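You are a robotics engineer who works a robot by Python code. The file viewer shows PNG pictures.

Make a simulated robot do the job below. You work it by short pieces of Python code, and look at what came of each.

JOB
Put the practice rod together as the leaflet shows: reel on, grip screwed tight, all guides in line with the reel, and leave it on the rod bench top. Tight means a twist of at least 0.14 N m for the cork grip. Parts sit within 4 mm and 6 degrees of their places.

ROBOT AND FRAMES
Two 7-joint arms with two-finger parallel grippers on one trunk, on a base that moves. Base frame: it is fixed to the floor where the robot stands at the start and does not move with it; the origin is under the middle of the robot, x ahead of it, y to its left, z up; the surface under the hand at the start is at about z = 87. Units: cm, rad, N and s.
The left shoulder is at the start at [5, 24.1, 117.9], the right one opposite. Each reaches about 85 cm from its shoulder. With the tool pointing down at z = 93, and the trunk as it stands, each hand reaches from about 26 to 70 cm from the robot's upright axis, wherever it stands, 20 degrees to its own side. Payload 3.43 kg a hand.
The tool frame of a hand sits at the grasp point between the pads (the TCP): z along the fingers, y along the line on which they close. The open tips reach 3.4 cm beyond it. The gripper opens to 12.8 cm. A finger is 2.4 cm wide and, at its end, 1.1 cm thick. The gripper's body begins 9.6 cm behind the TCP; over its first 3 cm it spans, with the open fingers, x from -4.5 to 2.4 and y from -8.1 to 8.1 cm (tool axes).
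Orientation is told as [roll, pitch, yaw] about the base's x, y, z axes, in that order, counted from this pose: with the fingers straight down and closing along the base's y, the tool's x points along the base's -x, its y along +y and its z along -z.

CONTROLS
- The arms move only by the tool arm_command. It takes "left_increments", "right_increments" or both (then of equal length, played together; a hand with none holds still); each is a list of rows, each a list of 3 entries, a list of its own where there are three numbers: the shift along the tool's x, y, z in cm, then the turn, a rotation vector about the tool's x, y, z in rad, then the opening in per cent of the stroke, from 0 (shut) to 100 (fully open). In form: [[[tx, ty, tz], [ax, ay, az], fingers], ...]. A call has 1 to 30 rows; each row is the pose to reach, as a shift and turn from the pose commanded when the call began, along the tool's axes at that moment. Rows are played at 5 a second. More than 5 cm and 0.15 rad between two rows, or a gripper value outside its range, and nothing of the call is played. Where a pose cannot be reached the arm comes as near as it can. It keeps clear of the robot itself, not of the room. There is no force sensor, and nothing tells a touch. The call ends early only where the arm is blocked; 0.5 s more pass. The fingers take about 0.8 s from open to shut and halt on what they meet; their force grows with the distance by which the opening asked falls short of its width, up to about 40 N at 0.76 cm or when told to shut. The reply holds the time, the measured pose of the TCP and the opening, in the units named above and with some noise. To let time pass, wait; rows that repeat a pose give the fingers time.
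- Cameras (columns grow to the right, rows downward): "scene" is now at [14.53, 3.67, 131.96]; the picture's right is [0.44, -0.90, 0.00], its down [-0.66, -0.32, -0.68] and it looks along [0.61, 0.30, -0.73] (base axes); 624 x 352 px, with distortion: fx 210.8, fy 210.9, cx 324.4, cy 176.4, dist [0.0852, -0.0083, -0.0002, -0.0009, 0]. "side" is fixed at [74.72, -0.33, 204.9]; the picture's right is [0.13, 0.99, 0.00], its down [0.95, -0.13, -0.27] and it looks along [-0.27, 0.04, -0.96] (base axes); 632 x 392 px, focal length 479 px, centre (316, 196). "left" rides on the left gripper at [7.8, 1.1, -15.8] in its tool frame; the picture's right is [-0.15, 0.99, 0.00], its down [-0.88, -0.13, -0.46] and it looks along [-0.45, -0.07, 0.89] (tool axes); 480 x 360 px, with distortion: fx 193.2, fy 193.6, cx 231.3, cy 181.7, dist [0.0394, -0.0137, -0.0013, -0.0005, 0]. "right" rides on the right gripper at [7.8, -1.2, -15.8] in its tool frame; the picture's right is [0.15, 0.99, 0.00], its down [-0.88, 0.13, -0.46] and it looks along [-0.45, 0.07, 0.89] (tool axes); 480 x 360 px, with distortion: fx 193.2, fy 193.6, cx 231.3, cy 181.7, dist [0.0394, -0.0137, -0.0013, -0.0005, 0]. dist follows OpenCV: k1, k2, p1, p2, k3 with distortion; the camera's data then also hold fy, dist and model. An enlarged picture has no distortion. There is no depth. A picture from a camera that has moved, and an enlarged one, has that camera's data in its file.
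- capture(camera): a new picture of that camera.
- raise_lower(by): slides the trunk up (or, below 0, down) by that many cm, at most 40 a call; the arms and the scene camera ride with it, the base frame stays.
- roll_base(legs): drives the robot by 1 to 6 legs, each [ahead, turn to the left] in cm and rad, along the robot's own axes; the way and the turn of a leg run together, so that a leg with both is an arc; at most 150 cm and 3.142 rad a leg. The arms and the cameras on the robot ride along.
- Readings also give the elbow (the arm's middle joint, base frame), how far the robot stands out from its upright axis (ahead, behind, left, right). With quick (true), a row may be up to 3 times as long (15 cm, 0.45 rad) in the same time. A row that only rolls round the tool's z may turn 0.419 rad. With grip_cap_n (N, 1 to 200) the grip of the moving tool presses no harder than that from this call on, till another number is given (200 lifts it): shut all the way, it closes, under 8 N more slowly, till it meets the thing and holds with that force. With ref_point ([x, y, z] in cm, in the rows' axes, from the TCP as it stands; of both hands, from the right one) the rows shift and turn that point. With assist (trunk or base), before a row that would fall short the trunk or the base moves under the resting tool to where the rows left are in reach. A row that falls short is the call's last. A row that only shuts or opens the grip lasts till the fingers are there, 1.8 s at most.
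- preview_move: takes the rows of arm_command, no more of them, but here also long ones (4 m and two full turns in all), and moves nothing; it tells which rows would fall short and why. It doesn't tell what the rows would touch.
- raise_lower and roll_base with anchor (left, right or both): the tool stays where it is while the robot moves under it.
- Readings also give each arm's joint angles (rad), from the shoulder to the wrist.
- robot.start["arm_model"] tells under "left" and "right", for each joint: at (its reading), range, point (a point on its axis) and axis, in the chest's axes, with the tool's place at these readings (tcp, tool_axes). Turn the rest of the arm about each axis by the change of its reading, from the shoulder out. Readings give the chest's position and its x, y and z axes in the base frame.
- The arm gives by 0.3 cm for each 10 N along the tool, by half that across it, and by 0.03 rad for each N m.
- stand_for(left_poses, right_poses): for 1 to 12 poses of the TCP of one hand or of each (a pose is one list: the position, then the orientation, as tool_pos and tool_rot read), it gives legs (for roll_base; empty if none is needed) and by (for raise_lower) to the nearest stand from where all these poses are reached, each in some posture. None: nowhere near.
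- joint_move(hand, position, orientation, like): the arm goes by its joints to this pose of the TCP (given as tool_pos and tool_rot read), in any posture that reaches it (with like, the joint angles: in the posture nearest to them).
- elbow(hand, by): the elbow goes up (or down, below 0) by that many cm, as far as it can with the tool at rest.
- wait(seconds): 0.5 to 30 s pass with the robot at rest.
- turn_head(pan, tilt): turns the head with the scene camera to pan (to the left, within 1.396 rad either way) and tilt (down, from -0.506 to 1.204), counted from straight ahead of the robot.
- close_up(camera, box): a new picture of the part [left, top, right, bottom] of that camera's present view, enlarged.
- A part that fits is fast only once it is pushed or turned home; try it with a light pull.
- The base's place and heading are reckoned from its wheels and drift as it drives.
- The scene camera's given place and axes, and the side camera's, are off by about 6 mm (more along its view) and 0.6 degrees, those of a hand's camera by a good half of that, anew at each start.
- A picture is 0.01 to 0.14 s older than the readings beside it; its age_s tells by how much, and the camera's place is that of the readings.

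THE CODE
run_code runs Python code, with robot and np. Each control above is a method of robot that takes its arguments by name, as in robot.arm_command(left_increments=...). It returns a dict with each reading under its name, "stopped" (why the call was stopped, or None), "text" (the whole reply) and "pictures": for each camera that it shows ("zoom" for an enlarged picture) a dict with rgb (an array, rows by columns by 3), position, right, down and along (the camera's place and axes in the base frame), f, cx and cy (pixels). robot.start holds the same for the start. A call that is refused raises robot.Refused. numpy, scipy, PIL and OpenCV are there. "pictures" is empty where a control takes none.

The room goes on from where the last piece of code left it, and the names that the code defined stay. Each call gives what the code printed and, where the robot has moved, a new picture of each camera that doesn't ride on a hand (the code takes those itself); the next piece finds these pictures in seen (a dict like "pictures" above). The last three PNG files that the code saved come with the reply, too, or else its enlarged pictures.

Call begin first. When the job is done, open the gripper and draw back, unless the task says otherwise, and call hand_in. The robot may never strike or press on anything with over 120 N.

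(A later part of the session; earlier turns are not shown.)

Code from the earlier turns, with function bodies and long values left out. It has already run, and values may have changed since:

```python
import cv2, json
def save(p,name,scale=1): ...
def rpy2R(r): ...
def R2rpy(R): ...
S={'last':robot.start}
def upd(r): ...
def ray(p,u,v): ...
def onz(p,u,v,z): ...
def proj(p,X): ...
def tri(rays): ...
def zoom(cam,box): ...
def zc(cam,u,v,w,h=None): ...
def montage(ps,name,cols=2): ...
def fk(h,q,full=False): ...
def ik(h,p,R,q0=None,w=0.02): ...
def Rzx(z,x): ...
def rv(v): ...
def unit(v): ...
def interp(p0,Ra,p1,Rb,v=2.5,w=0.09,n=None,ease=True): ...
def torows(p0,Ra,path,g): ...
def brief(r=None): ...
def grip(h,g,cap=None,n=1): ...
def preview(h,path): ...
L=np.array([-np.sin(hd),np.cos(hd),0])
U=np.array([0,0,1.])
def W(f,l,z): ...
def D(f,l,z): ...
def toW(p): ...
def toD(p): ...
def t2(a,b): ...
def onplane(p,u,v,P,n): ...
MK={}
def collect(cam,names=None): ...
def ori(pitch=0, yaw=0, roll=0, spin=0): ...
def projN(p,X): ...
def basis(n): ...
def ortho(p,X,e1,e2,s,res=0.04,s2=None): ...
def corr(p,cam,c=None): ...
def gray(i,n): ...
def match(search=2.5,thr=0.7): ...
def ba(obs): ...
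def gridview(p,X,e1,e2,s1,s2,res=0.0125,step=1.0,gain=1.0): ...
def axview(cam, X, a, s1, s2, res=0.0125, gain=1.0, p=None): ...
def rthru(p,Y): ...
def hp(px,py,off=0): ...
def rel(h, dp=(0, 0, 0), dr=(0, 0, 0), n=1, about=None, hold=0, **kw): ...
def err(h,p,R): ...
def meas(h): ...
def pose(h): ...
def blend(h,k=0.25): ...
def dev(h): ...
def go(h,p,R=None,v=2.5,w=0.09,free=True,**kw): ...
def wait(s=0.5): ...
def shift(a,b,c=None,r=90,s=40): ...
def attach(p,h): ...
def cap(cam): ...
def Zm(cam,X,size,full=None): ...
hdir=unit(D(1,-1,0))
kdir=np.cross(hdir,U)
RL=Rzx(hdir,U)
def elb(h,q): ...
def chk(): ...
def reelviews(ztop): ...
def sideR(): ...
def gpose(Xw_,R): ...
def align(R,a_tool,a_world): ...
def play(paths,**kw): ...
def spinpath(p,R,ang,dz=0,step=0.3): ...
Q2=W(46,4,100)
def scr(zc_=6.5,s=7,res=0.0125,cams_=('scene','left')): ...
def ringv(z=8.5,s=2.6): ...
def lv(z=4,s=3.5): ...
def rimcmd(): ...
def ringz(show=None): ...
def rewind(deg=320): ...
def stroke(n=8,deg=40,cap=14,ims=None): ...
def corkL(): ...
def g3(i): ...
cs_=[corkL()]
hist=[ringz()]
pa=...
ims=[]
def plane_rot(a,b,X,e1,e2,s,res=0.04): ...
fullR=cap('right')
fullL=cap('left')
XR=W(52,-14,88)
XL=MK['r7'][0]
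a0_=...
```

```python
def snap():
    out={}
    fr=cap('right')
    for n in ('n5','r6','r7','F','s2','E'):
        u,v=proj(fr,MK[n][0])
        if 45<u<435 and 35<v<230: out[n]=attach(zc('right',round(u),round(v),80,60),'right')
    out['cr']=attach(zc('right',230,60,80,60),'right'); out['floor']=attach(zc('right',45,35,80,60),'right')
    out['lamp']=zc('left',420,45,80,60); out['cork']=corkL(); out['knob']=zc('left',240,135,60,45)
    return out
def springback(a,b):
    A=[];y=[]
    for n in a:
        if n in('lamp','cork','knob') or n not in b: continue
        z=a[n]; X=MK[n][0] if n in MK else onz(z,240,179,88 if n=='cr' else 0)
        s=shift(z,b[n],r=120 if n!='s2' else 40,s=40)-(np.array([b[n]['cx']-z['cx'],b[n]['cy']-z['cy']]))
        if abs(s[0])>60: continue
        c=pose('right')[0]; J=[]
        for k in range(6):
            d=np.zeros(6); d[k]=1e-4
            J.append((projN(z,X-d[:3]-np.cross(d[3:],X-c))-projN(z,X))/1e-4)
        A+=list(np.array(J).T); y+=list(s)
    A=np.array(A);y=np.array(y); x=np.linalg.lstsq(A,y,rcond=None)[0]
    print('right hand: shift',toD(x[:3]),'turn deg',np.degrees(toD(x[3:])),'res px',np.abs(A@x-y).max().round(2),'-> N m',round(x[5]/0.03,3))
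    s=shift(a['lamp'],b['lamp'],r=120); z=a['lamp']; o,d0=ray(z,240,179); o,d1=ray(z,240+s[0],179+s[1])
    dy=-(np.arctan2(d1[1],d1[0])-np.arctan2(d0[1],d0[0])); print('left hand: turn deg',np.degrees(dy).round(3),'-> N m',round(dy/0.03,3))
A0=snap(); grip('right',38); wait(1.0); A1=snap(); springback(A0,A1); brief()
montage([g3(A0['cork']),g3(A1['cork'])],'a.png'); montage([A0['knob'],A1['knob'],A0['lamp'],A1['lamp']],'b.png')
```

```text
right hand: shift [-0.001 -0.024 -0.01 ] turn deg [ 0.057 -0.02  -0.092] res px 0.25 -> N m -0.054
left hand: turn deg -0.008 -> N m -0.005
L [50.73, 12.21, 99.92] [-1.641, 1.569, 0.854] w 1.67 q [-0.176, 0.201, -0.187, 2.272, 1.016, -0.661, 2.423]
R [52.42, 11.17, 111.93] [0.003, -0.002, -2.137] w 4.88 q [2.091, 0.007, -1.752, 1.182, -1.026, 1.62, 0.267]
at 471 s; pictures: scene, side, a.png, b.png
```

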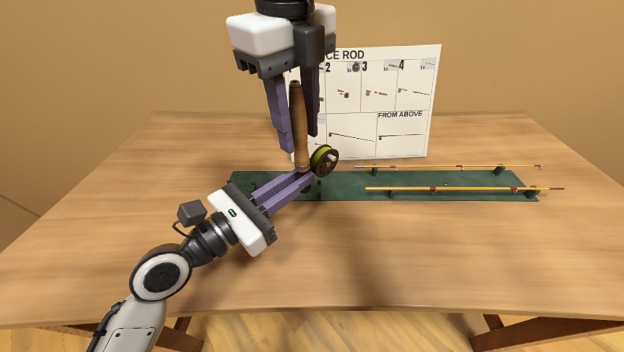

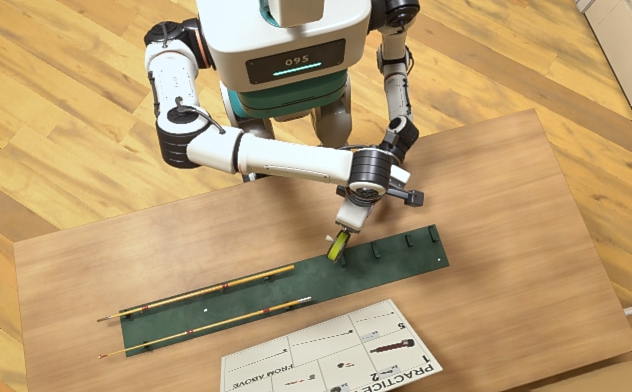

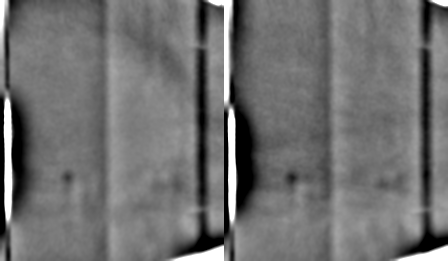

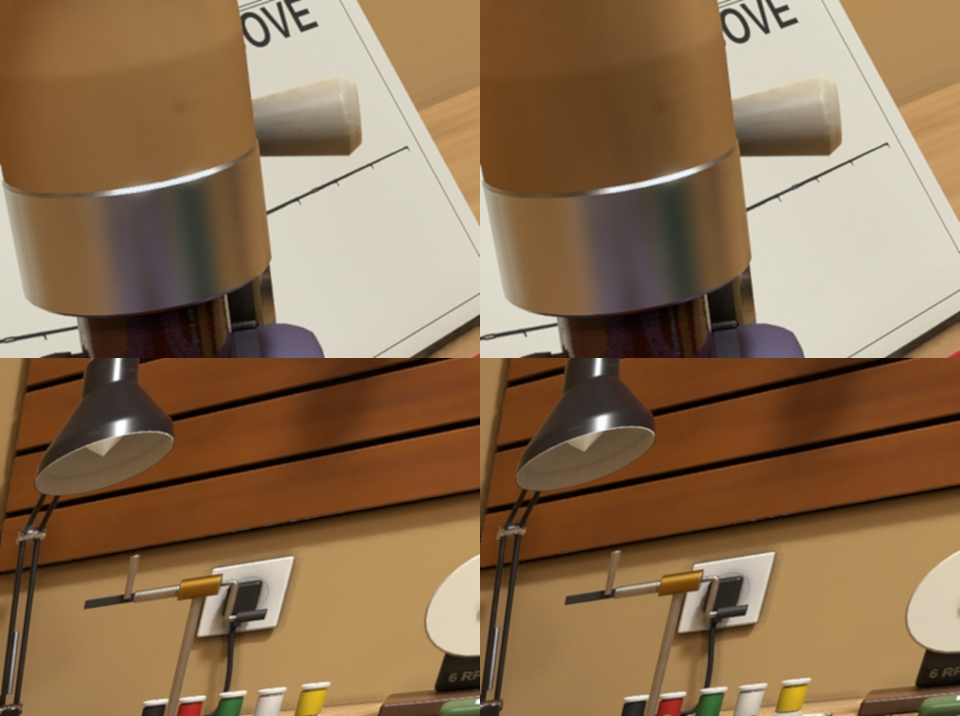

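```python
NM=[n for n in A0 if n not in('lamp','cork','knob')]; print(NM)
PTS={n:(MK[n][0] if n in MK else onz(A1[n],240,179,88 if n=='cr' else 0)) for n in NM if n!='floor'}
def obsR():
    fr=cap('right'); out={}
    for n,X in PTS.items():
        u,v=proj(fr,X); out[n]=attach(zc('right',u,v,80,60),'right')
    return out
def windup(a,b):
    # the hand's true turn less the commanded one, between two sets of pictures
    A=[];y=[];c=pose('right')[0]
    for n,X in PTS.items():
        nn=MK[n][1] if n in MK else U; e1,e2=basis(nn); s=2.0 if n!='s2' else 0.9
        T=cv2.GaussianBlur(ortho(a[n],X,e1,e2,s,0.03).astype(np.float32).mean(-1),(0,0),1); B=cv2.GaussianBlur(ortho(b[n],X,e1,e2,s+0.9,0.03).astype(np.float32).mean(-1),(0,0),1)
        m=cv2.matchTemplate(B,T,cv2.TM_CCOEFF_NORMED);j,i=np.unravel_index(m.argmax(),m.shape)
        if m[j,i]<0.8 or min(i,j)==0 or max(i,j)==m.shape[0]-1: continue
        di=0.5*(m[j,i-1]-m[j,i+1])/(m[j,i-1]-2*m[j,i]+m[j,i+1]);dj=0.5*(m[j-1,i]-m[j+1,i])/(m[j-1,i]-2*m[j,i]+m[j+1,i]); k=(m.shape[0]-1)/2
        z=b[n]; y+=list(projN(z,X+((i+di-k)*e1+(j+dj-k)*e2)*0.03)-projN(z,X))
        A+=list(np.array([(projN(z,X-d[:3]-np.cross(d[3:],X-c))-projN(z,X))/1e-4 for d in np.eye(6)*1e-4]).T)
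    A=np.array(A);y=np.array(y); Pr_=np.diag([3,3,3,100,100,10.])
    x=np.linalg.lstsq(np.r_[A,Pr_],np.r_[y,np.zeros(6)],rcond=None)[0]; return np.degrees(x[5]),len(y)//2
def corkang(a,b):
    T=a[150:205,45:95].astype(np.float32); m=cv2.matchTemplate(b[:,40:100].astype(np.float32),T,cv2.TM_CCOEFF_NORMED); j,i=np.unravel_index(m.argmax(),m.shape); return (150-j)*0.5,round(float(m.max()),2)
def lampturn(a,b):
    s=shift(a,b,r=120); o,d0=ray(a,240,179); o,d1=ray(a,240+s[0],179+s[1]); return -np.degrees(np.arctan2(d1[1],d1[0])-np.arctan2(d0[1],d0[0]))
o0=obsR(); c0=corkL(); l0=zc('left',420,45,80,60); k0=zc('left',240,135,60,45)
print(grip('right',0,cap=24)); wait(0.5); tot=0
for k in range(9):
    if k: rel('right',dr=-U*np.radians(1.5),n=2,hold=2); tot+=1.5
    w_,n_=windup(o0,obsR()); kk=zc('left',240,135,60,45)
    print('cmd',tot,'right lag deg',round(w_,2),n_,'Nm',round(np.radians(w_)/0.03,2),'cork',corkang(c0,corkL()),'left',round(lampturn(l0,zc('left',420,45,80,60)),2),'knob',shift(k0,kk,c=(345,118),r=35,s=30),S['last']['right_grip_width'])
    if np.radians(w_)/0.03>0.33: break
montage([g3(c0),g3(corkL())],'a.png')
```

```text
['r6', 'r7', 'cr', 'floor']
2.63
cmd 0 right lag deg -0.55 3 Nm -0.32 cork (np.float64(0.5), 0.85) left 0.0 knob [ 0.045 -0.07 ] 2.62
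cmd 1.5 right lag deg 0.41 2 Nm 0.24 cork (np.float64(0.5), 0.83) left -0.61 knob [ 1.085 -0.455] 2.62
cmd 3.0 right lag deg -0.18 3 Nm -0.1 cork (np.float64(1.0), 0.85) left -0.69 knob [ 2.909 -1.497] 2.62
cmd 4.5 right lag deg 0.14 3 Nm 0.08 cork (np.float64(1.0), 0.86) left -0.66 knob [ 4.14 -1.9 ] 2.62
cmd 6.0 right lag deg -0.39 3 Nm -0.23 cork (np.float64(1.5), 0.84) left -0.15 knob [ 4.615 -2.138] 2.58
cmd 7.5 right lag deg -0.02 3 Nm -0.01 cork (np.float64(1.5), 0.85) left -0.31 knob [ 5.898 -2.692] 2.58
cmd 9.0 right lag deg -0.39 3 Nm -0.23 cork (np.float64(1.5), 0.83) left -0.29 knob [ 5.947 -2.443] 2.57
cmd 10.5 right lag deg -0.04 3 Nm -0.02 cork (np.float64(1.5), 0.84) left -0.25 knob [ 6.308 -2.54 ] 2.58
cmd 12.0 right lag deg -0.05 3 Nm -0.03 cork (np.float64(1.5), 0.85) left -0.1 knob [ 6.27  -2.307] 2.57
at 481 s; pictures: scene, side, a.png
```

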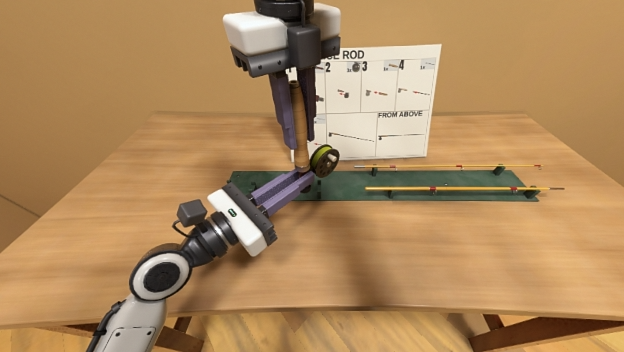

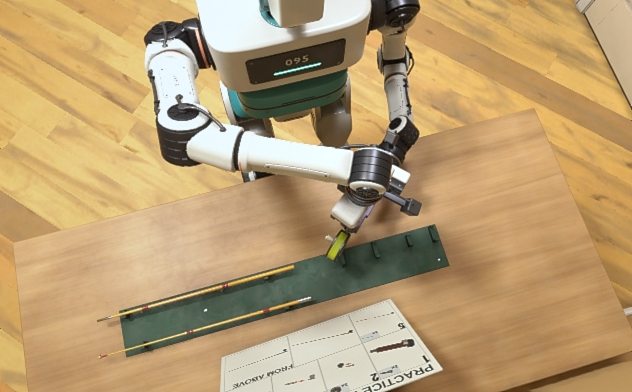

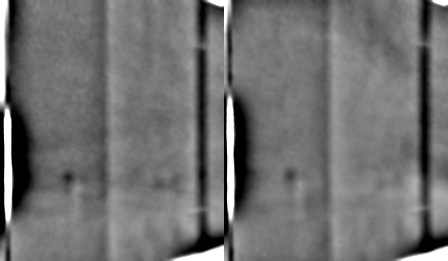

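```python
grip('right',38); wait(0.5); print(dev('right'),dev('left'))
print(grip('right',0,cap=12)); wait(0.5)
p,R=pose('right'); Xt=p-R[:,2]*6.5
tb=zc('right',232,215,80,60); zt=attach(tb,'right')
sens=(projN(zt,Xt-R[:,2]*0.1)-projN(zt,Xt))/0.1; print(sens,projN(zt,Xt))
ims=[tb]; tot=0
for k in range(10):
    rel('right',-U*0.15,n=2,hold=2); tot+=0.15
    z=zc('right',232,215,80,60); s=shift(tb,z,c=(240,200),r=70,s=100); slip=s@sens/(sens@sens)
    print(round(tot,2),'slip',round(slip,3),'give',round(tot-slip,3),'N',round((tot-slip)/0.045,1),'R',dev('right')[0],'L',dev('left')[0],ringz())
    if slip>0.3: break
ims.append(z); montage(ims,'a.png')
grip('right',38); rel('right',U*tot,n=3)
```

```text
(array([ 0.077, -0.048, -0.132]), array([-0.167, -0.112, -0.127])) (array([ 0.015,  0.017, -0.103]), array([ 0.099, -0.034,  0.347]))
2.65
[ 1.137 63.672] [249.532 254.144]
0.15 slip -0.003 give 0.153 N 3.4 R [ 0.086  0.022 -0.142] L [ 0.011  0.139 -0.073] -1.98
0.3 slip -0.001 give 0.301 N 6.7 R [ 0.029 -0.031  0.068] L [-0.029  0.144 -0.123] -1.985
0.45 slip -0.012 give 0.462 N 10.3 R [0.039 0.048 0.078] L [-0.016  0.011 -0.133] -1.985
0.6 slip -0.014 give 0.614 N 13.6 R [-0.006  0.014  0.228] L [-0.046  0.015 -0.183] -1.985
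0.75 slip 0.077 give 0.673 N 15.0 R [ 0.106 -0.132  0.318] L [ 0.044  0.013 -0.233] -1.985
0.9 slip 0.251 give 0.649 N 14.4 R [ 0.112 -0.012  0.338] L [ 0.097  0.026 -0.213] -1.985
1.05 slip 0.301 give 0.749 N 16.6 R [ 0.068 -0.037  0.378] L [ 0.089  0.047 -0.263] -1.985
at 494 s; pictures: scene, side, a.png
```

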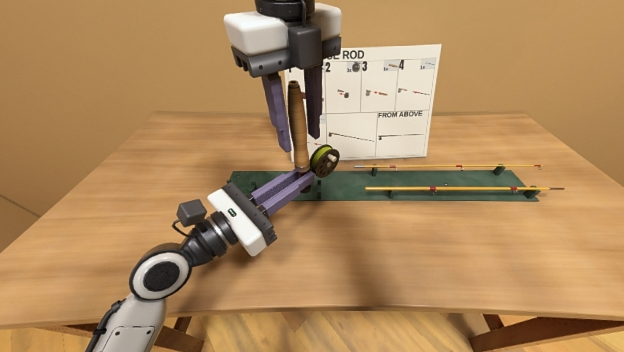

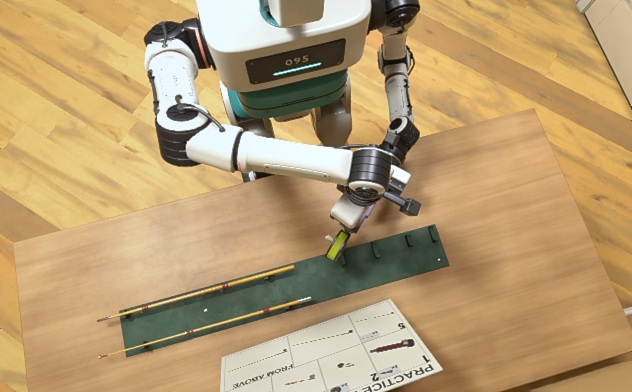

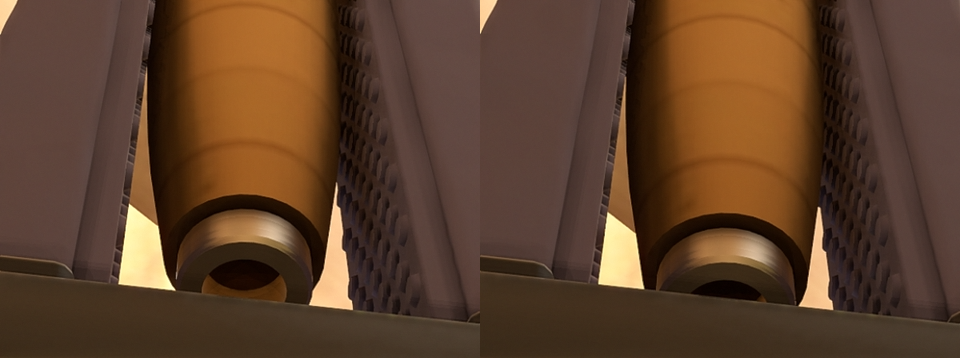

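```python
c0=corkL(); k0=zc('left',240,135,60,45)
print(grip('right',0,cap=20)); wait(0.5); tot=0
for k in range(6):
    rel('right',dr=-U*np.radians(7),n=3,hold=1); tot+=7
    kk=shift(k0,zc('left',240,135,60,45),c=(345,118),r=35,s=30)
    print('cmd',tot,'cork',corkang(c0,corkL()),'knob px',kk,'left',round(lampturn(l0,zc('left',420,45,80,60)),2),S['last']['right_grip_width'],ringz())
    if abs(kk[0])>15: break
grip('right',45,cap=200); print('released',corkang(c0,corkL()),shift(k0,zc('left',240,135,60,45),c=(345,118),r=35,s=30))
montage([g3(c0),g3(corkL())],'a.png'); brief()
```

```text
2.57
cmd 7 cork (np.float64(2.5), 0.75) knob px [14.728  3.972] left -0.69 2.57 -1.96
cmd 14 cork (np.float64(8.5), 0.75) knob px [24.138  3.83 ] left -0.65 2.57 -1.985
released (np.float64(8.0), 0.72) [20.434  3.85 ]
L [50.63, 12.21, 100.1] [-2.774, 1.567, -0.281] w 1.67 q [-0.171, 0.206, -0.187, 2.271, 1.028, -0.661, 2.421]
R [52.4, 11.14, 111.94] [0.0, -0.004, -2.591] w 5.79 q [2.135, -0.003, -1.824, 1.176, -0.955, 1.581, 0.691]
at 499 s; pictures: scene, side, a.png
```

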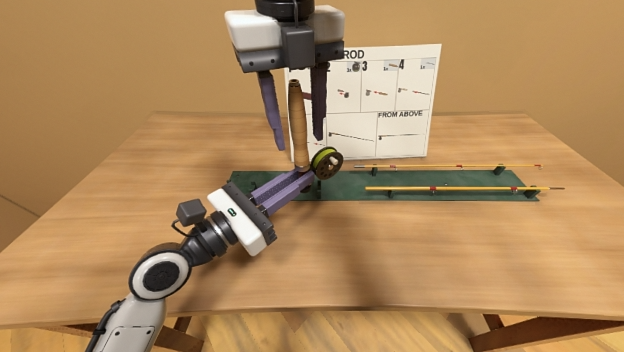

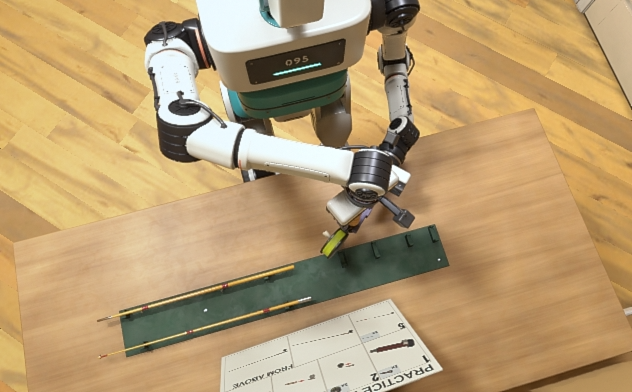

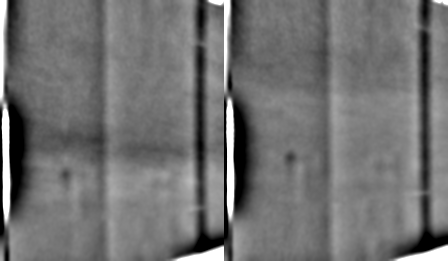

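```python
k1=zc('left',240,135,60,45); k2=zc('left',255,140,90,68)
montage([k0,k1],'a.png'); 
p,R=pose('right'); save({'rgb':gridview(Zm('right',Q2+4*hdir+U*3,22),Q2+U*3.7,kdir,hdir,5,10,0.02,gain=1.4)[350:]},'b.png')
save({'rgb':gridview(Zm('side',Q2+4*hdir,22),Q2+U*3.7,kdir,hdir,5,10,0.02,gain=1.4)[350:]},'c.png')
```

```text
at 499 s; pictures: a.png, b.png, c.png
```

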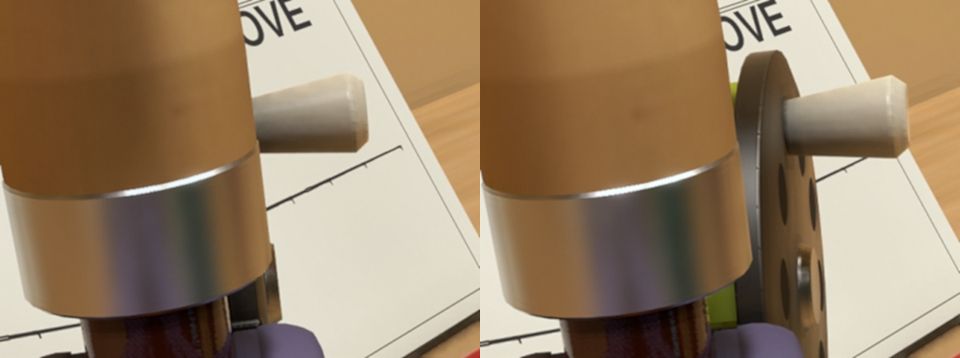

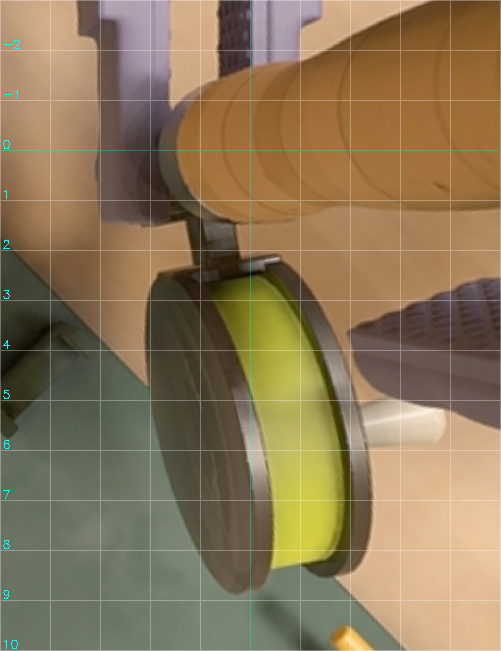

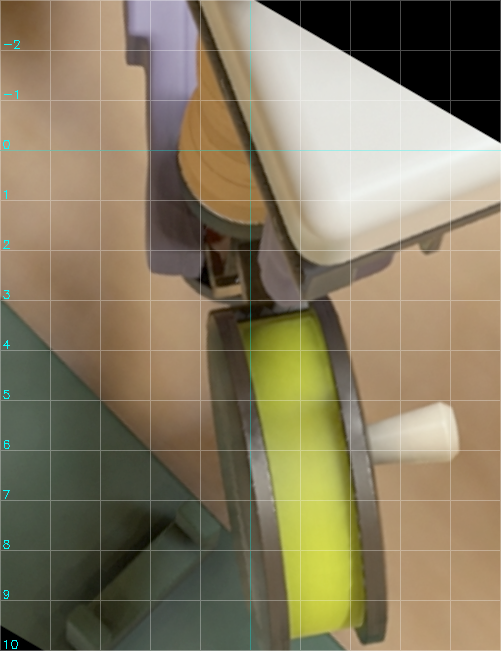

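```python
rel('right',U*1.6,n=3,hold=1)
print(grip('right',0,cap=8),grip('right',0,cap=200)); wait(0.5)
print(grip('left',22)); wait(0.5); print(S['last']['right_grip_width'])
montage([Zm('scene',Q2+U*5+hdir*2,32),Zm('left',Q2+U*2,12)],'a.png')
```

```text
2.63 2.58
2.84
2.58
at 505 s; pictures: scene, side, a.png
```

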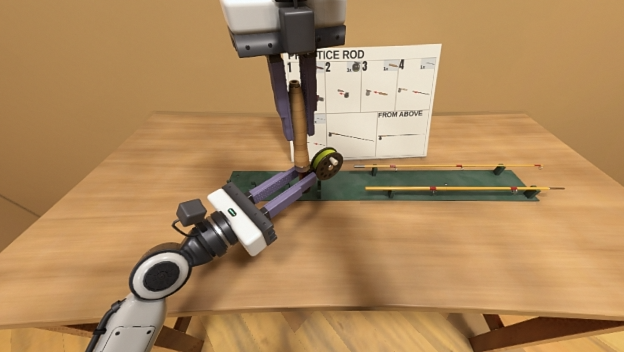

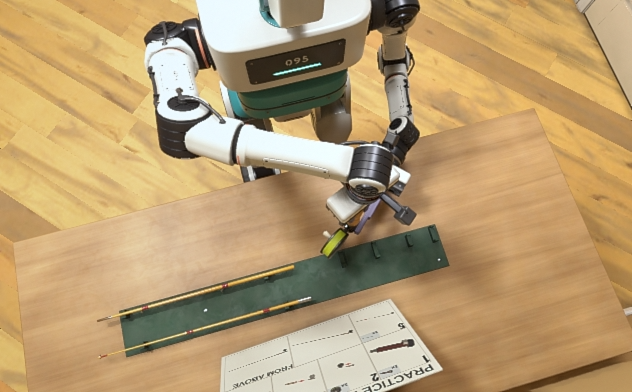

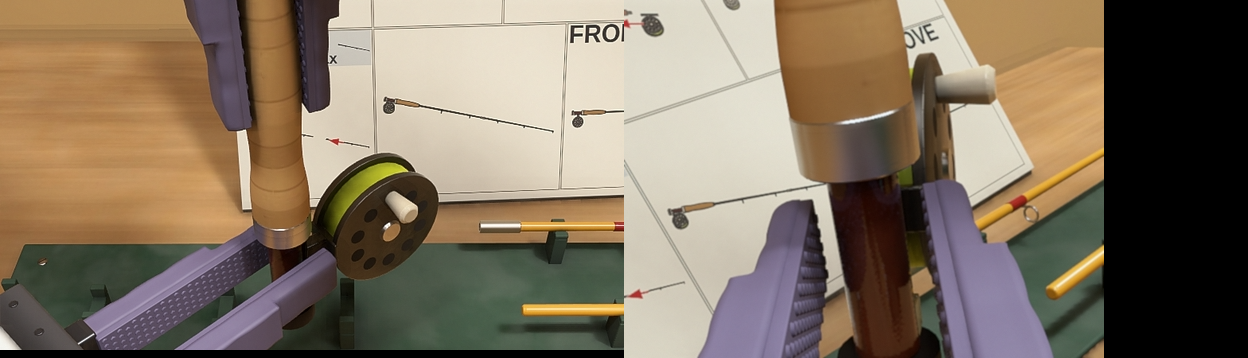

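```python
p,R=pose('left'); 
print(preview('left',[(p-4.3*hdir,R),(p-4.3*hdir+U*7.85,R)]))
go('left',p-4.3*hdir,R,v=1.0); grip('left',40)
go('left',p-4.3*hdir+U*7.85,R,v=1.5); brief()
p,R=pose('right'); pa=spinpath(p,R,np.radians(81),step=0.08); play({'right':pa+[pa[-1]]*2})
print(S['last']['right_grip_width'])
ims=[axview(c,Q2+U*5,U,10,3,0.0175,1.3)[0] for c in ('scene','left')]
montage(ims,'a.png',1)
save({'rgb':gridview(Zm('side',Q2+5*kdir,24),Q2+U*3.7,-hdir,kdir,5,10,0.02,gain=1.4)[350:]},'b.png')
save(Zm('scene',Q2+U*5+kdir*3,36),'c.png')
```

```text
left hand would fall short: row 2 (row 2: joint 4 at its end (1 is at the shoulder); short by 0.6 cm and 0.0 rad; the last pose is in reach with the trunk moved by -35.0 cm; with assist the robot looks for a place from which the rows are in reach)
STOP None ['left hand out of reach, approached as far as the arm can: row 7 (row 7: joint 4 at its end (1 is at the shoulder); short by 0.4 cm and 0.0 rad)']
Traceback (most recent call last):
  File "code63", line 5, in <module>
    go('left',p-4.3*hdir+U*7.85,R,v=1.5); brief()
    ~~^^^^^^^^^^^^^^^^^^^^^^^^^^^^^^^^^^
  File "code17", line 33, in go
    ok=play({h:path+[path[-1]]},**kw)
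  File "code45", line 4, in play
    if not _play(paths,**kw): raise RuntimeError('move stopped')
                              ^^^^^^^^^^^^^^^^^^^^^^^^^^^^^^^^^^
RuntimeError: move stopped
at 509 s; pictures: scene, side
```

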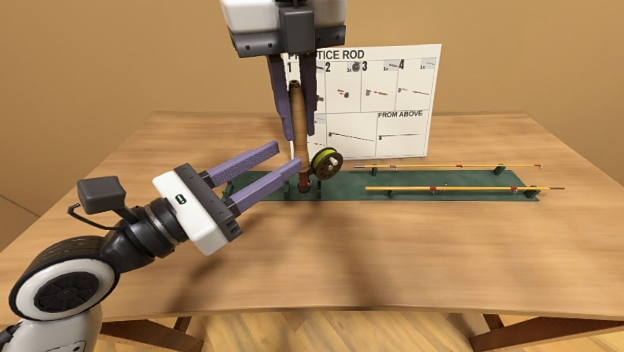

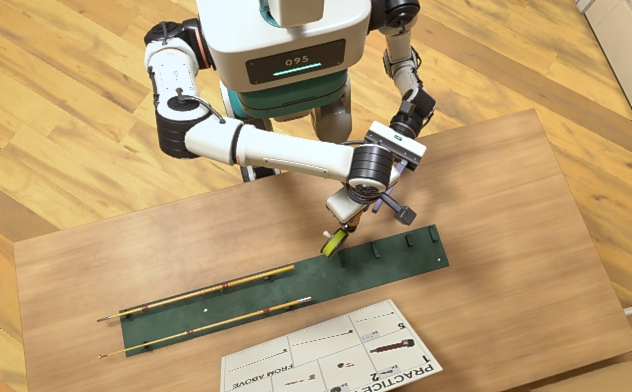

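```python
p,R=pose('right'); pa=spinpath(p,R,np.radians(81),step=0.08); play({'right':pa+[pa[-1]]*2})
Q3=Q2+1.5*hdir-3*U
rel('right',Q3-Q2,n=5,hold=1)
for d in (6.6,6.0,6.4): go('left',Q3+U*7.85-d*hdir,RL,v=1.0); print(dev('left'))
brief(); print(S['last']['right_grip_width'])
ims=[axview(c,Q3+U*5,U,10,3,0.0175,1.3)[0] for c in ('scene','left')]
montage(ims,'a.png',1)
save({'rgb':gridview(Zm('side',Q3+5*kdir,24),Q3+U*3.7,-hdir,kdir,5,10,0.02,gain=1.4)[350:]},'b.png')
save(Zm('scene',Q3+U*5+kdir*3,36),'c.png')
```

```text
(array([ 0.005, -0.016, -0.015]), array([-0.057, -0.153,  0.035]))
(array([-0.079,  0.021,  0.143]), array([-0.038, -0.067, -0.008]))
(array([ 0.07 , -0.047, -0.105]), array([-0.006, -0.034,  0.121]))
L [48.43, 13.92, 104.71] [-2.527, 1.57, -0.035] w 5.16 q [-0.168, 0.229, -0.096, 2.442, 0.972, -0.796, 2.601]
R [53.38, 10.12, 110.66] [-0.005, -0.003, 2.28] w 2.58 q [2.244, -0.03, -2.059, 1.196, -0.757, 1.44, 1.991]
2.58
at 518 s; pictures: scene, side, a.png, b.png, c.png
```

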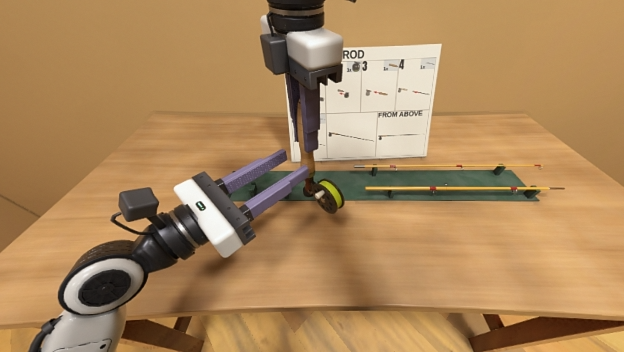

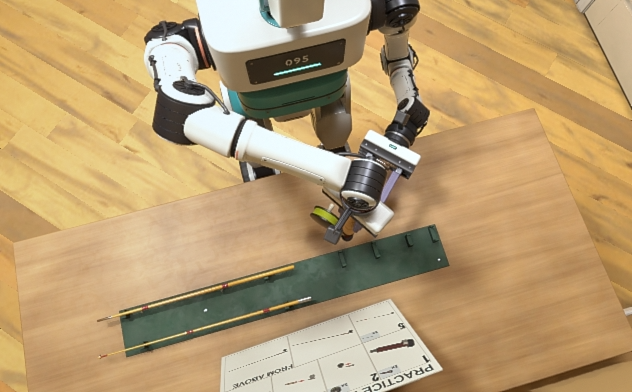

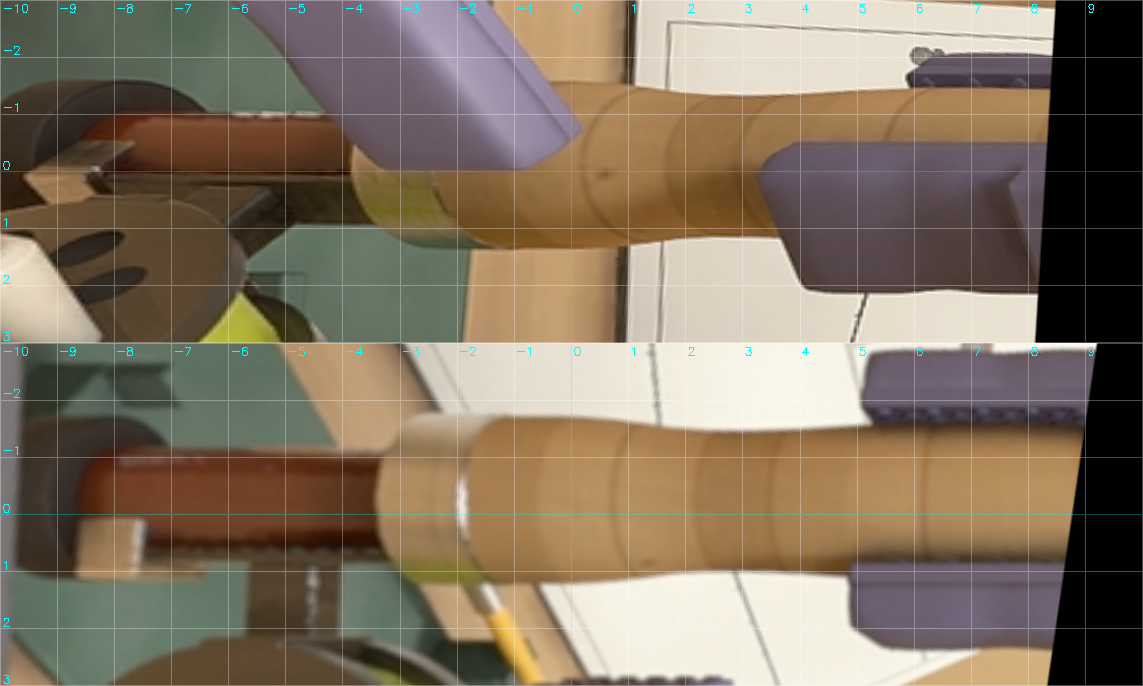

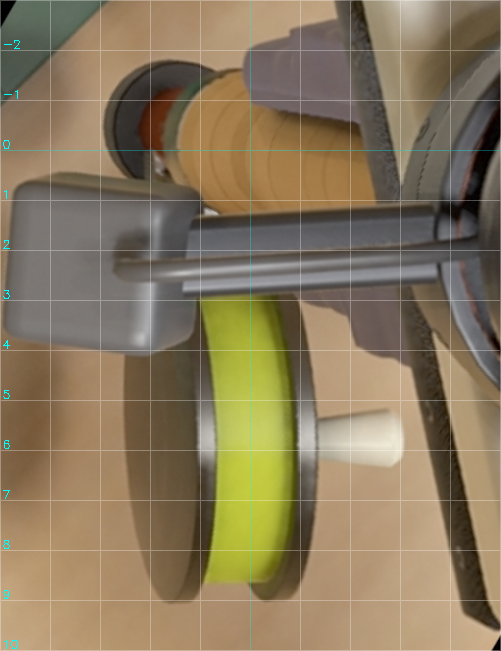

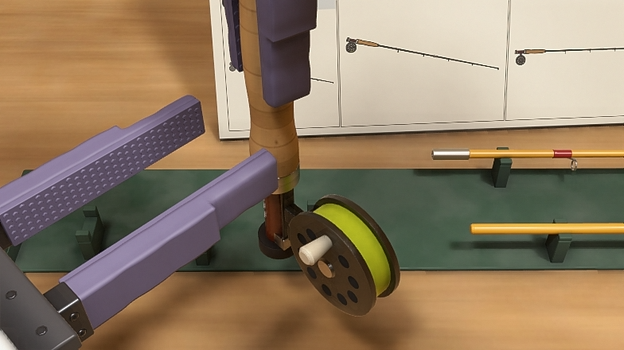

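```python
go('left',Q3+U*7.8-0.2*kdir-2.05*hdir,RL,v=0.8,free=False)
print(grip('left',0,cap=8),grip('left',0,cap=200)); wait(0.5); print(dev('left'),dev('right'))
print(grip('right',28)); wait(0.7)
p,R=pose('left'); X=p+R[:,2]*2.05
ims=[axview(c,X-U*2,U,10,3,0.0175,1.3)[0] for c in ('scene','left')]
montage(ims,'a.png',1)
print(S['last']['left_grip_width'])
p,R=pose('right'); print(preview('right',[(p+U*4,R),(p+U*4-L*6,R),(p+U*4-L*18,R)]))
```

```text
2.59 2.5
(array([-0.154, -0.037,  0.11 ]), array([-0.103, -0.002, -0.23 ])) (array([-0.106, -0.043, -0.112]), array([ 0.09 , -0.112,  0.038]))
3.52
2.5
every row is in reach
at 527 s; pictures: scene, side, a.png
```

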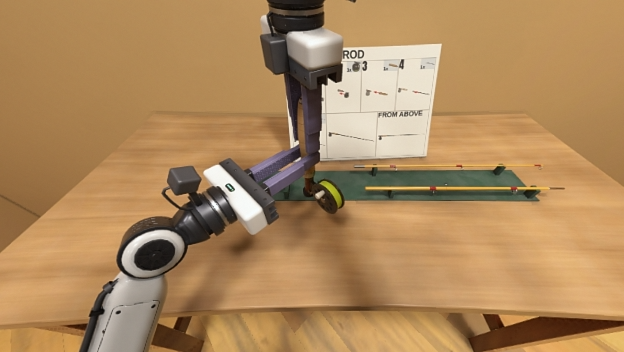

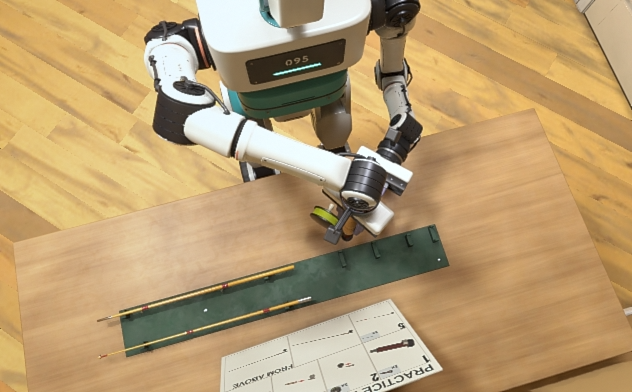

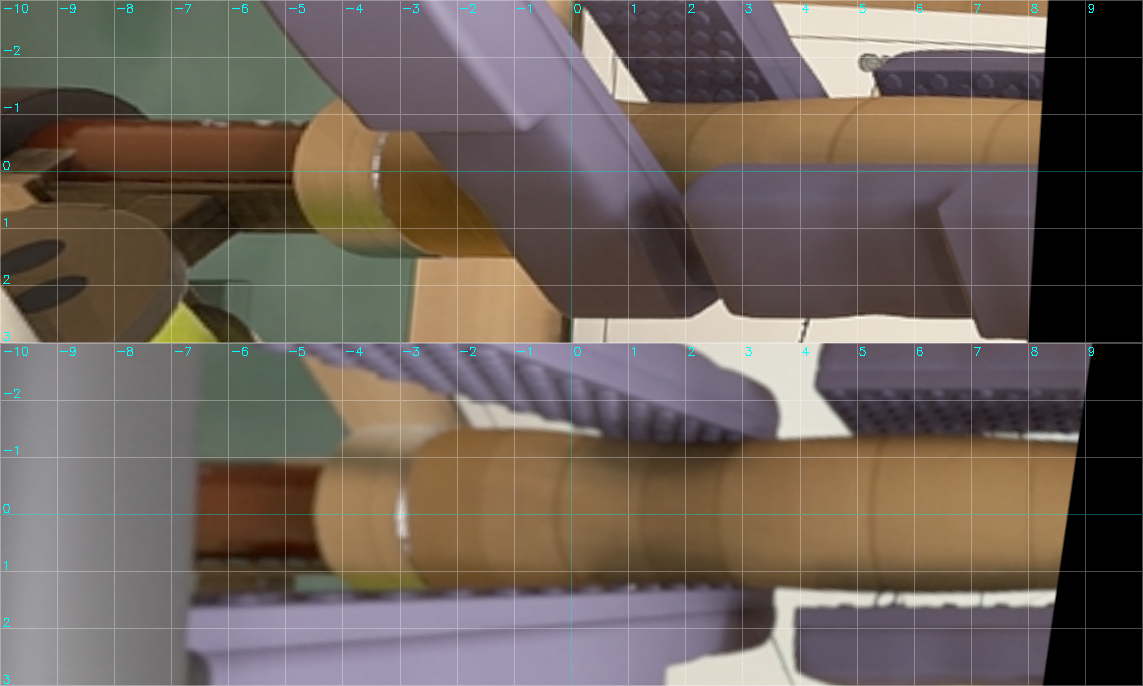

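```python
grip('right',60)
p,R=pose('right'); go('right',p+U*3.5,R,v=1.2); go('right',p+U*3.5+R[:,0]*7,R,v=1.5)
p,R=pose('right'); go('right',W(42,-20,113),R,v=2)
p,R=pose('right'); pa=spinpath(p,R,-np.radians(147),step=0.25); play({'right':pa+[pa[-1]]*2})
go('right',W(38,-48,108),ori(20,-60),v=2.5)
brief()
montage([axview('side',W(52.1,-34.5,90.4),-L,26,3,0.035,1.2)[0],axview('scene',W(52.1,-34.5,90.4),-L,26,3,0.035,1.2)[0],axview('side',W(60.3,-34.5,90.4),-L,26,3,0.035,1.2)[0],axview('scene',W(60.3,-34.5,90.4),-L,26,3,0.035,1.2)[0]],'a.png',1)
```

```text
L [51.76, 11.44, 104.89] [-1.339, 1.568, 1.145] w 2.5 q [-0.044, 0.143, -0.183, 2.33, 0.873, -0.817, 2.616]
R [51.14, -41.44, 108.05] [-0.005, -0.352, -0.914] w 7.68 q [2.229, 1.48, -1.854, 2.032, -1.716, 1.88, -1.628]
at 539 s; pictures: scene, side, a.png
```

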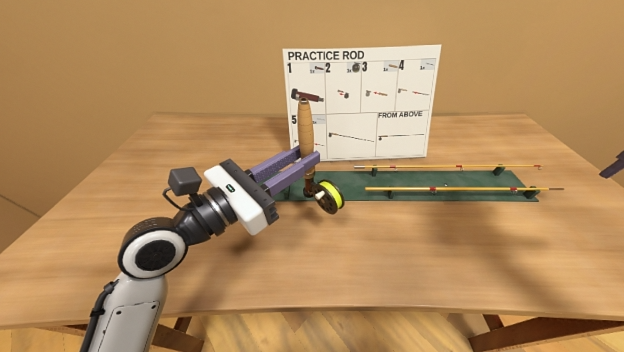

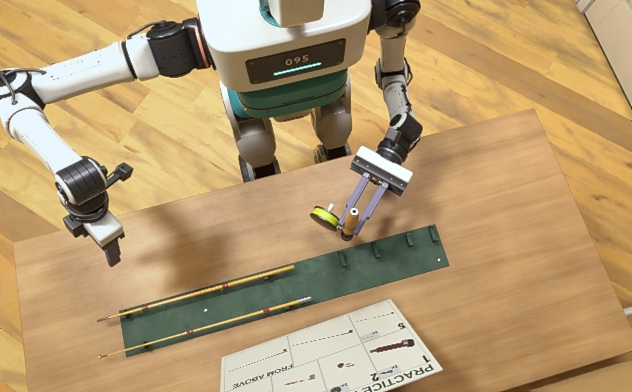

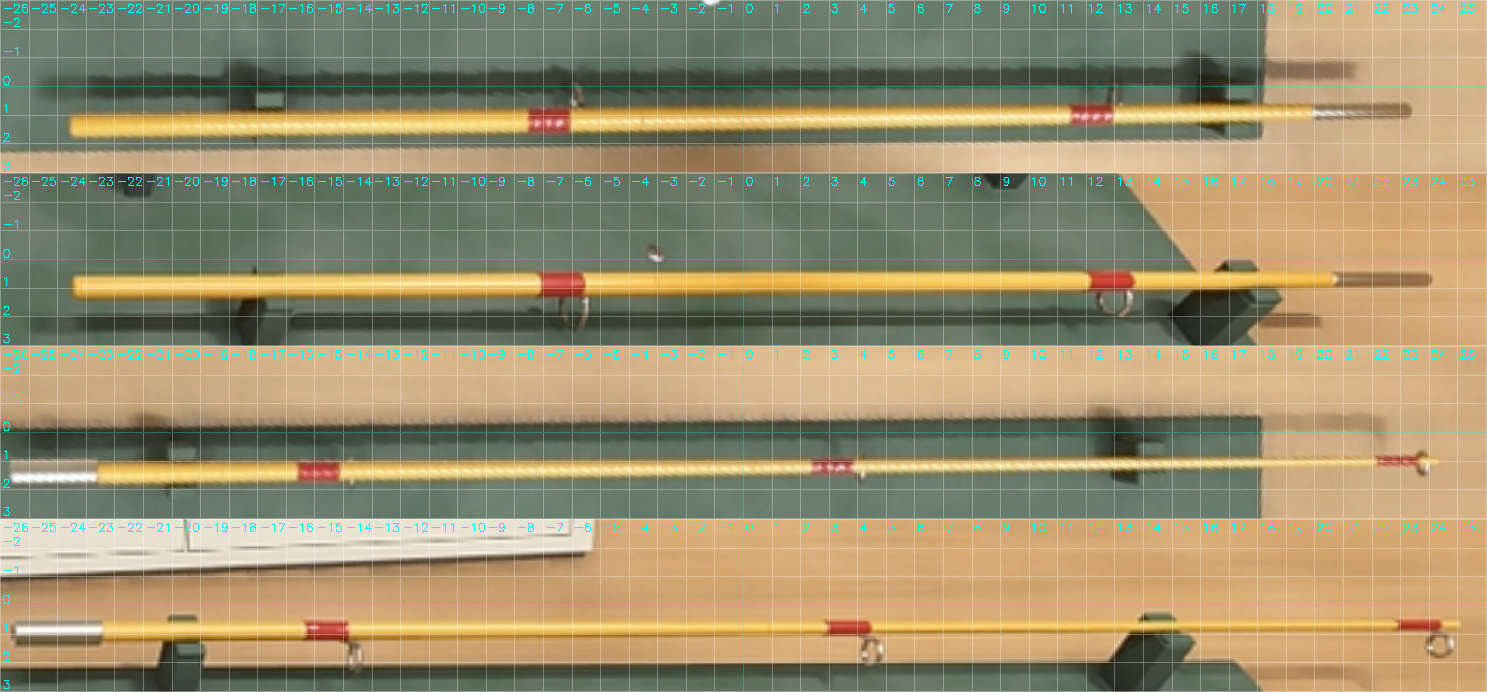

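```python
def solve2(e2a,oa,e2b,ob,a):
    return np.linalg.solve(np.array([e2a,e2b,a]),np.array([oa,ob,0.]))
def twoview(X,a,s1=2.5,s2=2.2,res=0.01,cams_=('side','scene'),gain=1.3):
    out=[axview(c,X,a,s1,s2,res,gain) for c in cams_]
    return [o[0] for o in out],[o[1] for o in out]
ab=unit(D(0.011,-1,-0.002))
Xb0=W(50.7,-10.8,90.5)
PB=[Xb0+ab*t for t in (0,17.7,36.6,46.8)]
res_=[twoview(X,ab,1.7,2.2) for X in PB]
montage([r[0][0] for r in res_]+[r[0][1] for r in res_],'a.png',4); print([toD(e) for e in res_[1][1]])
Xt0=W(58.9,-8.9,90.5)
PT=[Xt0+ab*t for t in (0,11.9,29.8,49.4)]
rest_=[twoview(X,ab,1.7,2.2) for X in PT]
montage([r[0][0] for r in rest_]+[r[0][1] for r in rest_],'b.png',4); print([toD(e) for e in rest_[1][1]])
```

```text
[array([-0.991, -0.011,  0.137]), array([-0.763, -0.007, -0.646])]
[array([-0.998, -0.011,  0.066]), array([-0.691, -0.006, -0.723])]
at 539 s; pictures: a.png, b.png
```

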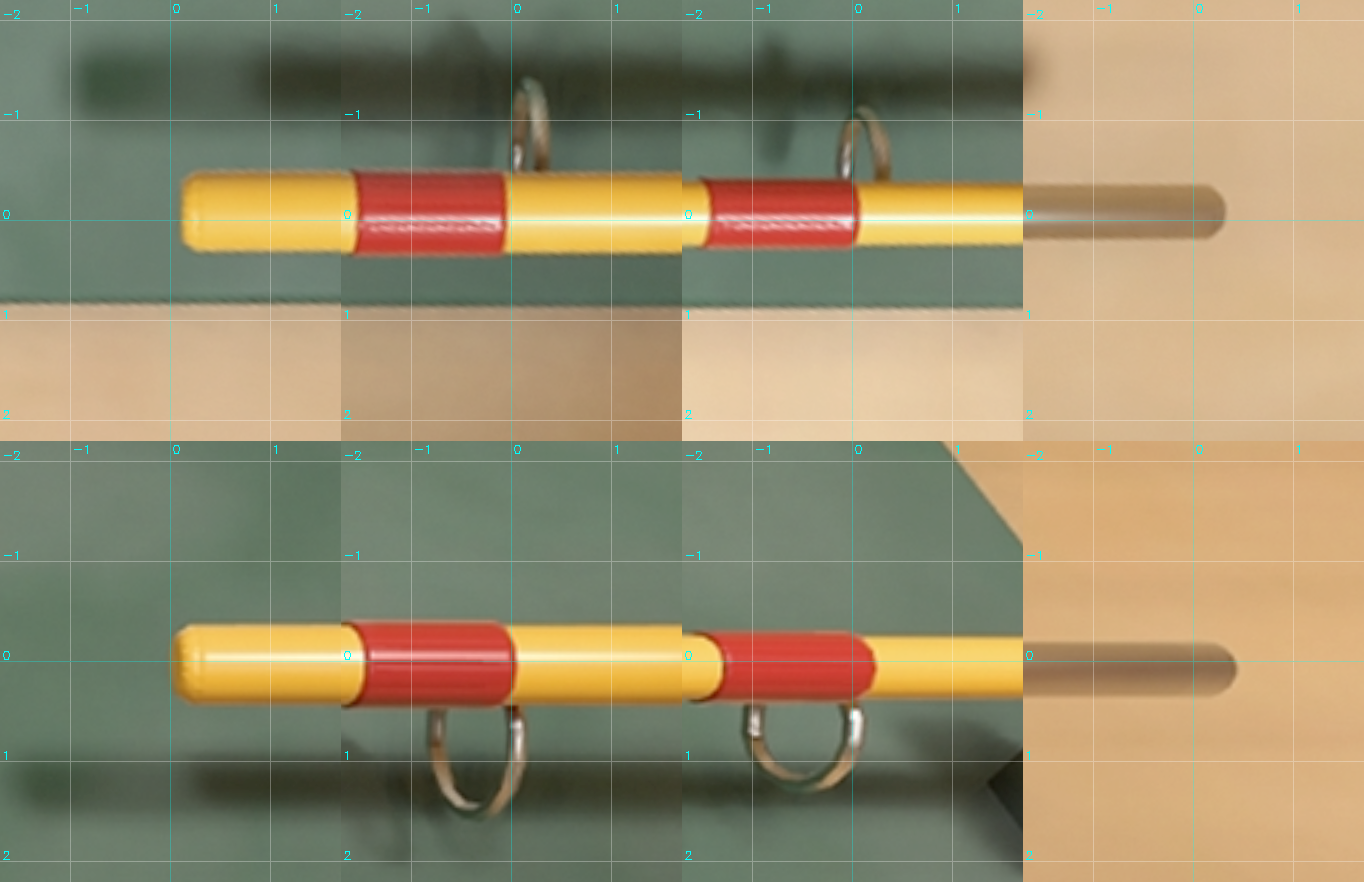

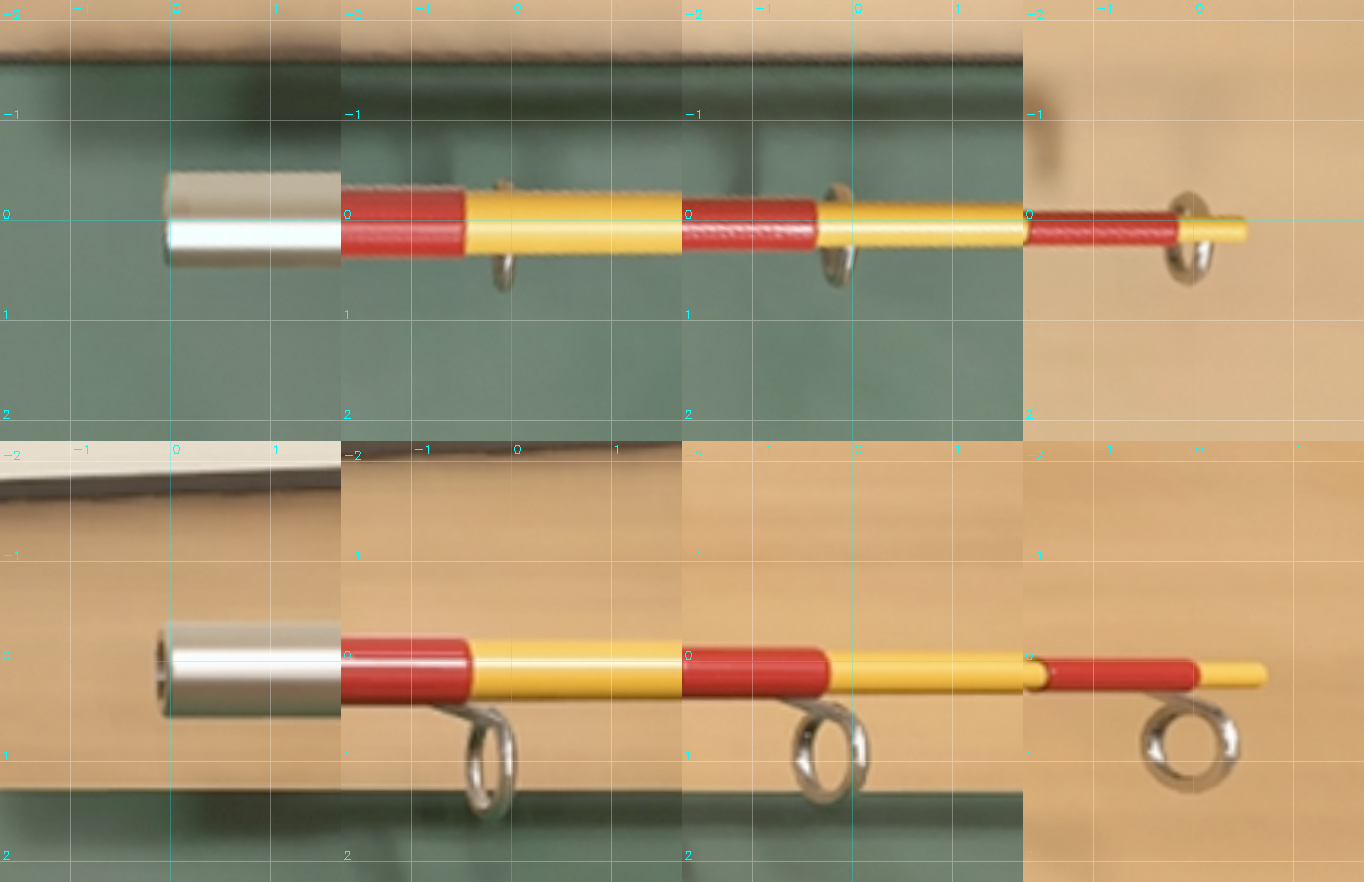

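```python
def RLp(th): t=np.radians(th); return Rzx(D(np.sin(t),0,-np.cos(t)),-L)
def RRp(th,a=None): 
    t=np.radians(th); a=-L if a is None else a; z=D(np.sin(t),0,-np.cos(t)); z=z-a*(z@a); return Rzx(z,-a)
AX=2.1   # the rod's axis lies this far beyond the left TCP
p,R=pose('left'); hL=R.T@kdir; print(hL)
pts=[np.array([11.1,0,AX]),np.array([-12.2,0,AX])]+[np.array([-7.6,0,AX])+hL*5.9+3.6*(np.cos(t)*np.array([1,0,0])+np.sin(t)*hL)+np.array([0,0,s]) for t in np.linspace(0,6.28,13) for s in(-1.3,1.3)]
def lowest(path): return min(float((p+R@x)[2]) for p,R in path for x in pts)
Xwst=W(47,20,100); thL=48
Rl=RLp(thL); Pl=Xwst-Rl[:,2]*AX
path=interp(p,R,Pl+U*5,Rl,v=1.5,w=0.07); print(lowest(path),lowest([(Pl,Rl)]))
txt=preview('left',path[::2]+[path[-1],(Pl,Rl)]); print(txt)
boxL=[170,10,300,108]; refL=zoom('left',boxL)
if 'every row' in txt and lowest(path)>91:
    n=len(path)
    for k in (n//2,n-1):
        go('left',*path[k],v=1.5,w=0.07); print(S['last']['left_grip_width'],toW(S['last']['left_elbow']))
    go('left',Pl,Rl,v=1); brief()
montage([refL,zoom('left',boxL)],'a.png')
```

```text
[0. 1. 0.]
92.07521509419203 92.07025521795748
every row is in reach
2.5 [18.464 38.542 93.84 ]
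2.5 [ 24.671  41.727 102.13 ]
L [49.58, 26.75, 101.51] [-0.834, 0.0, 1.702] w 2.5 q [0.651, 0.705, -0.614, 2.485, 0.447, -1.854, 2.52]
R [51.14, -41.42, 108.04] [-0.005, -0.352, -0.914] w 7.68 q [2.231, 1.478, -1.852, 2.032, -1.716, 1.881, -1.627]
at 547 s; pictures: scene, side, a.png
```

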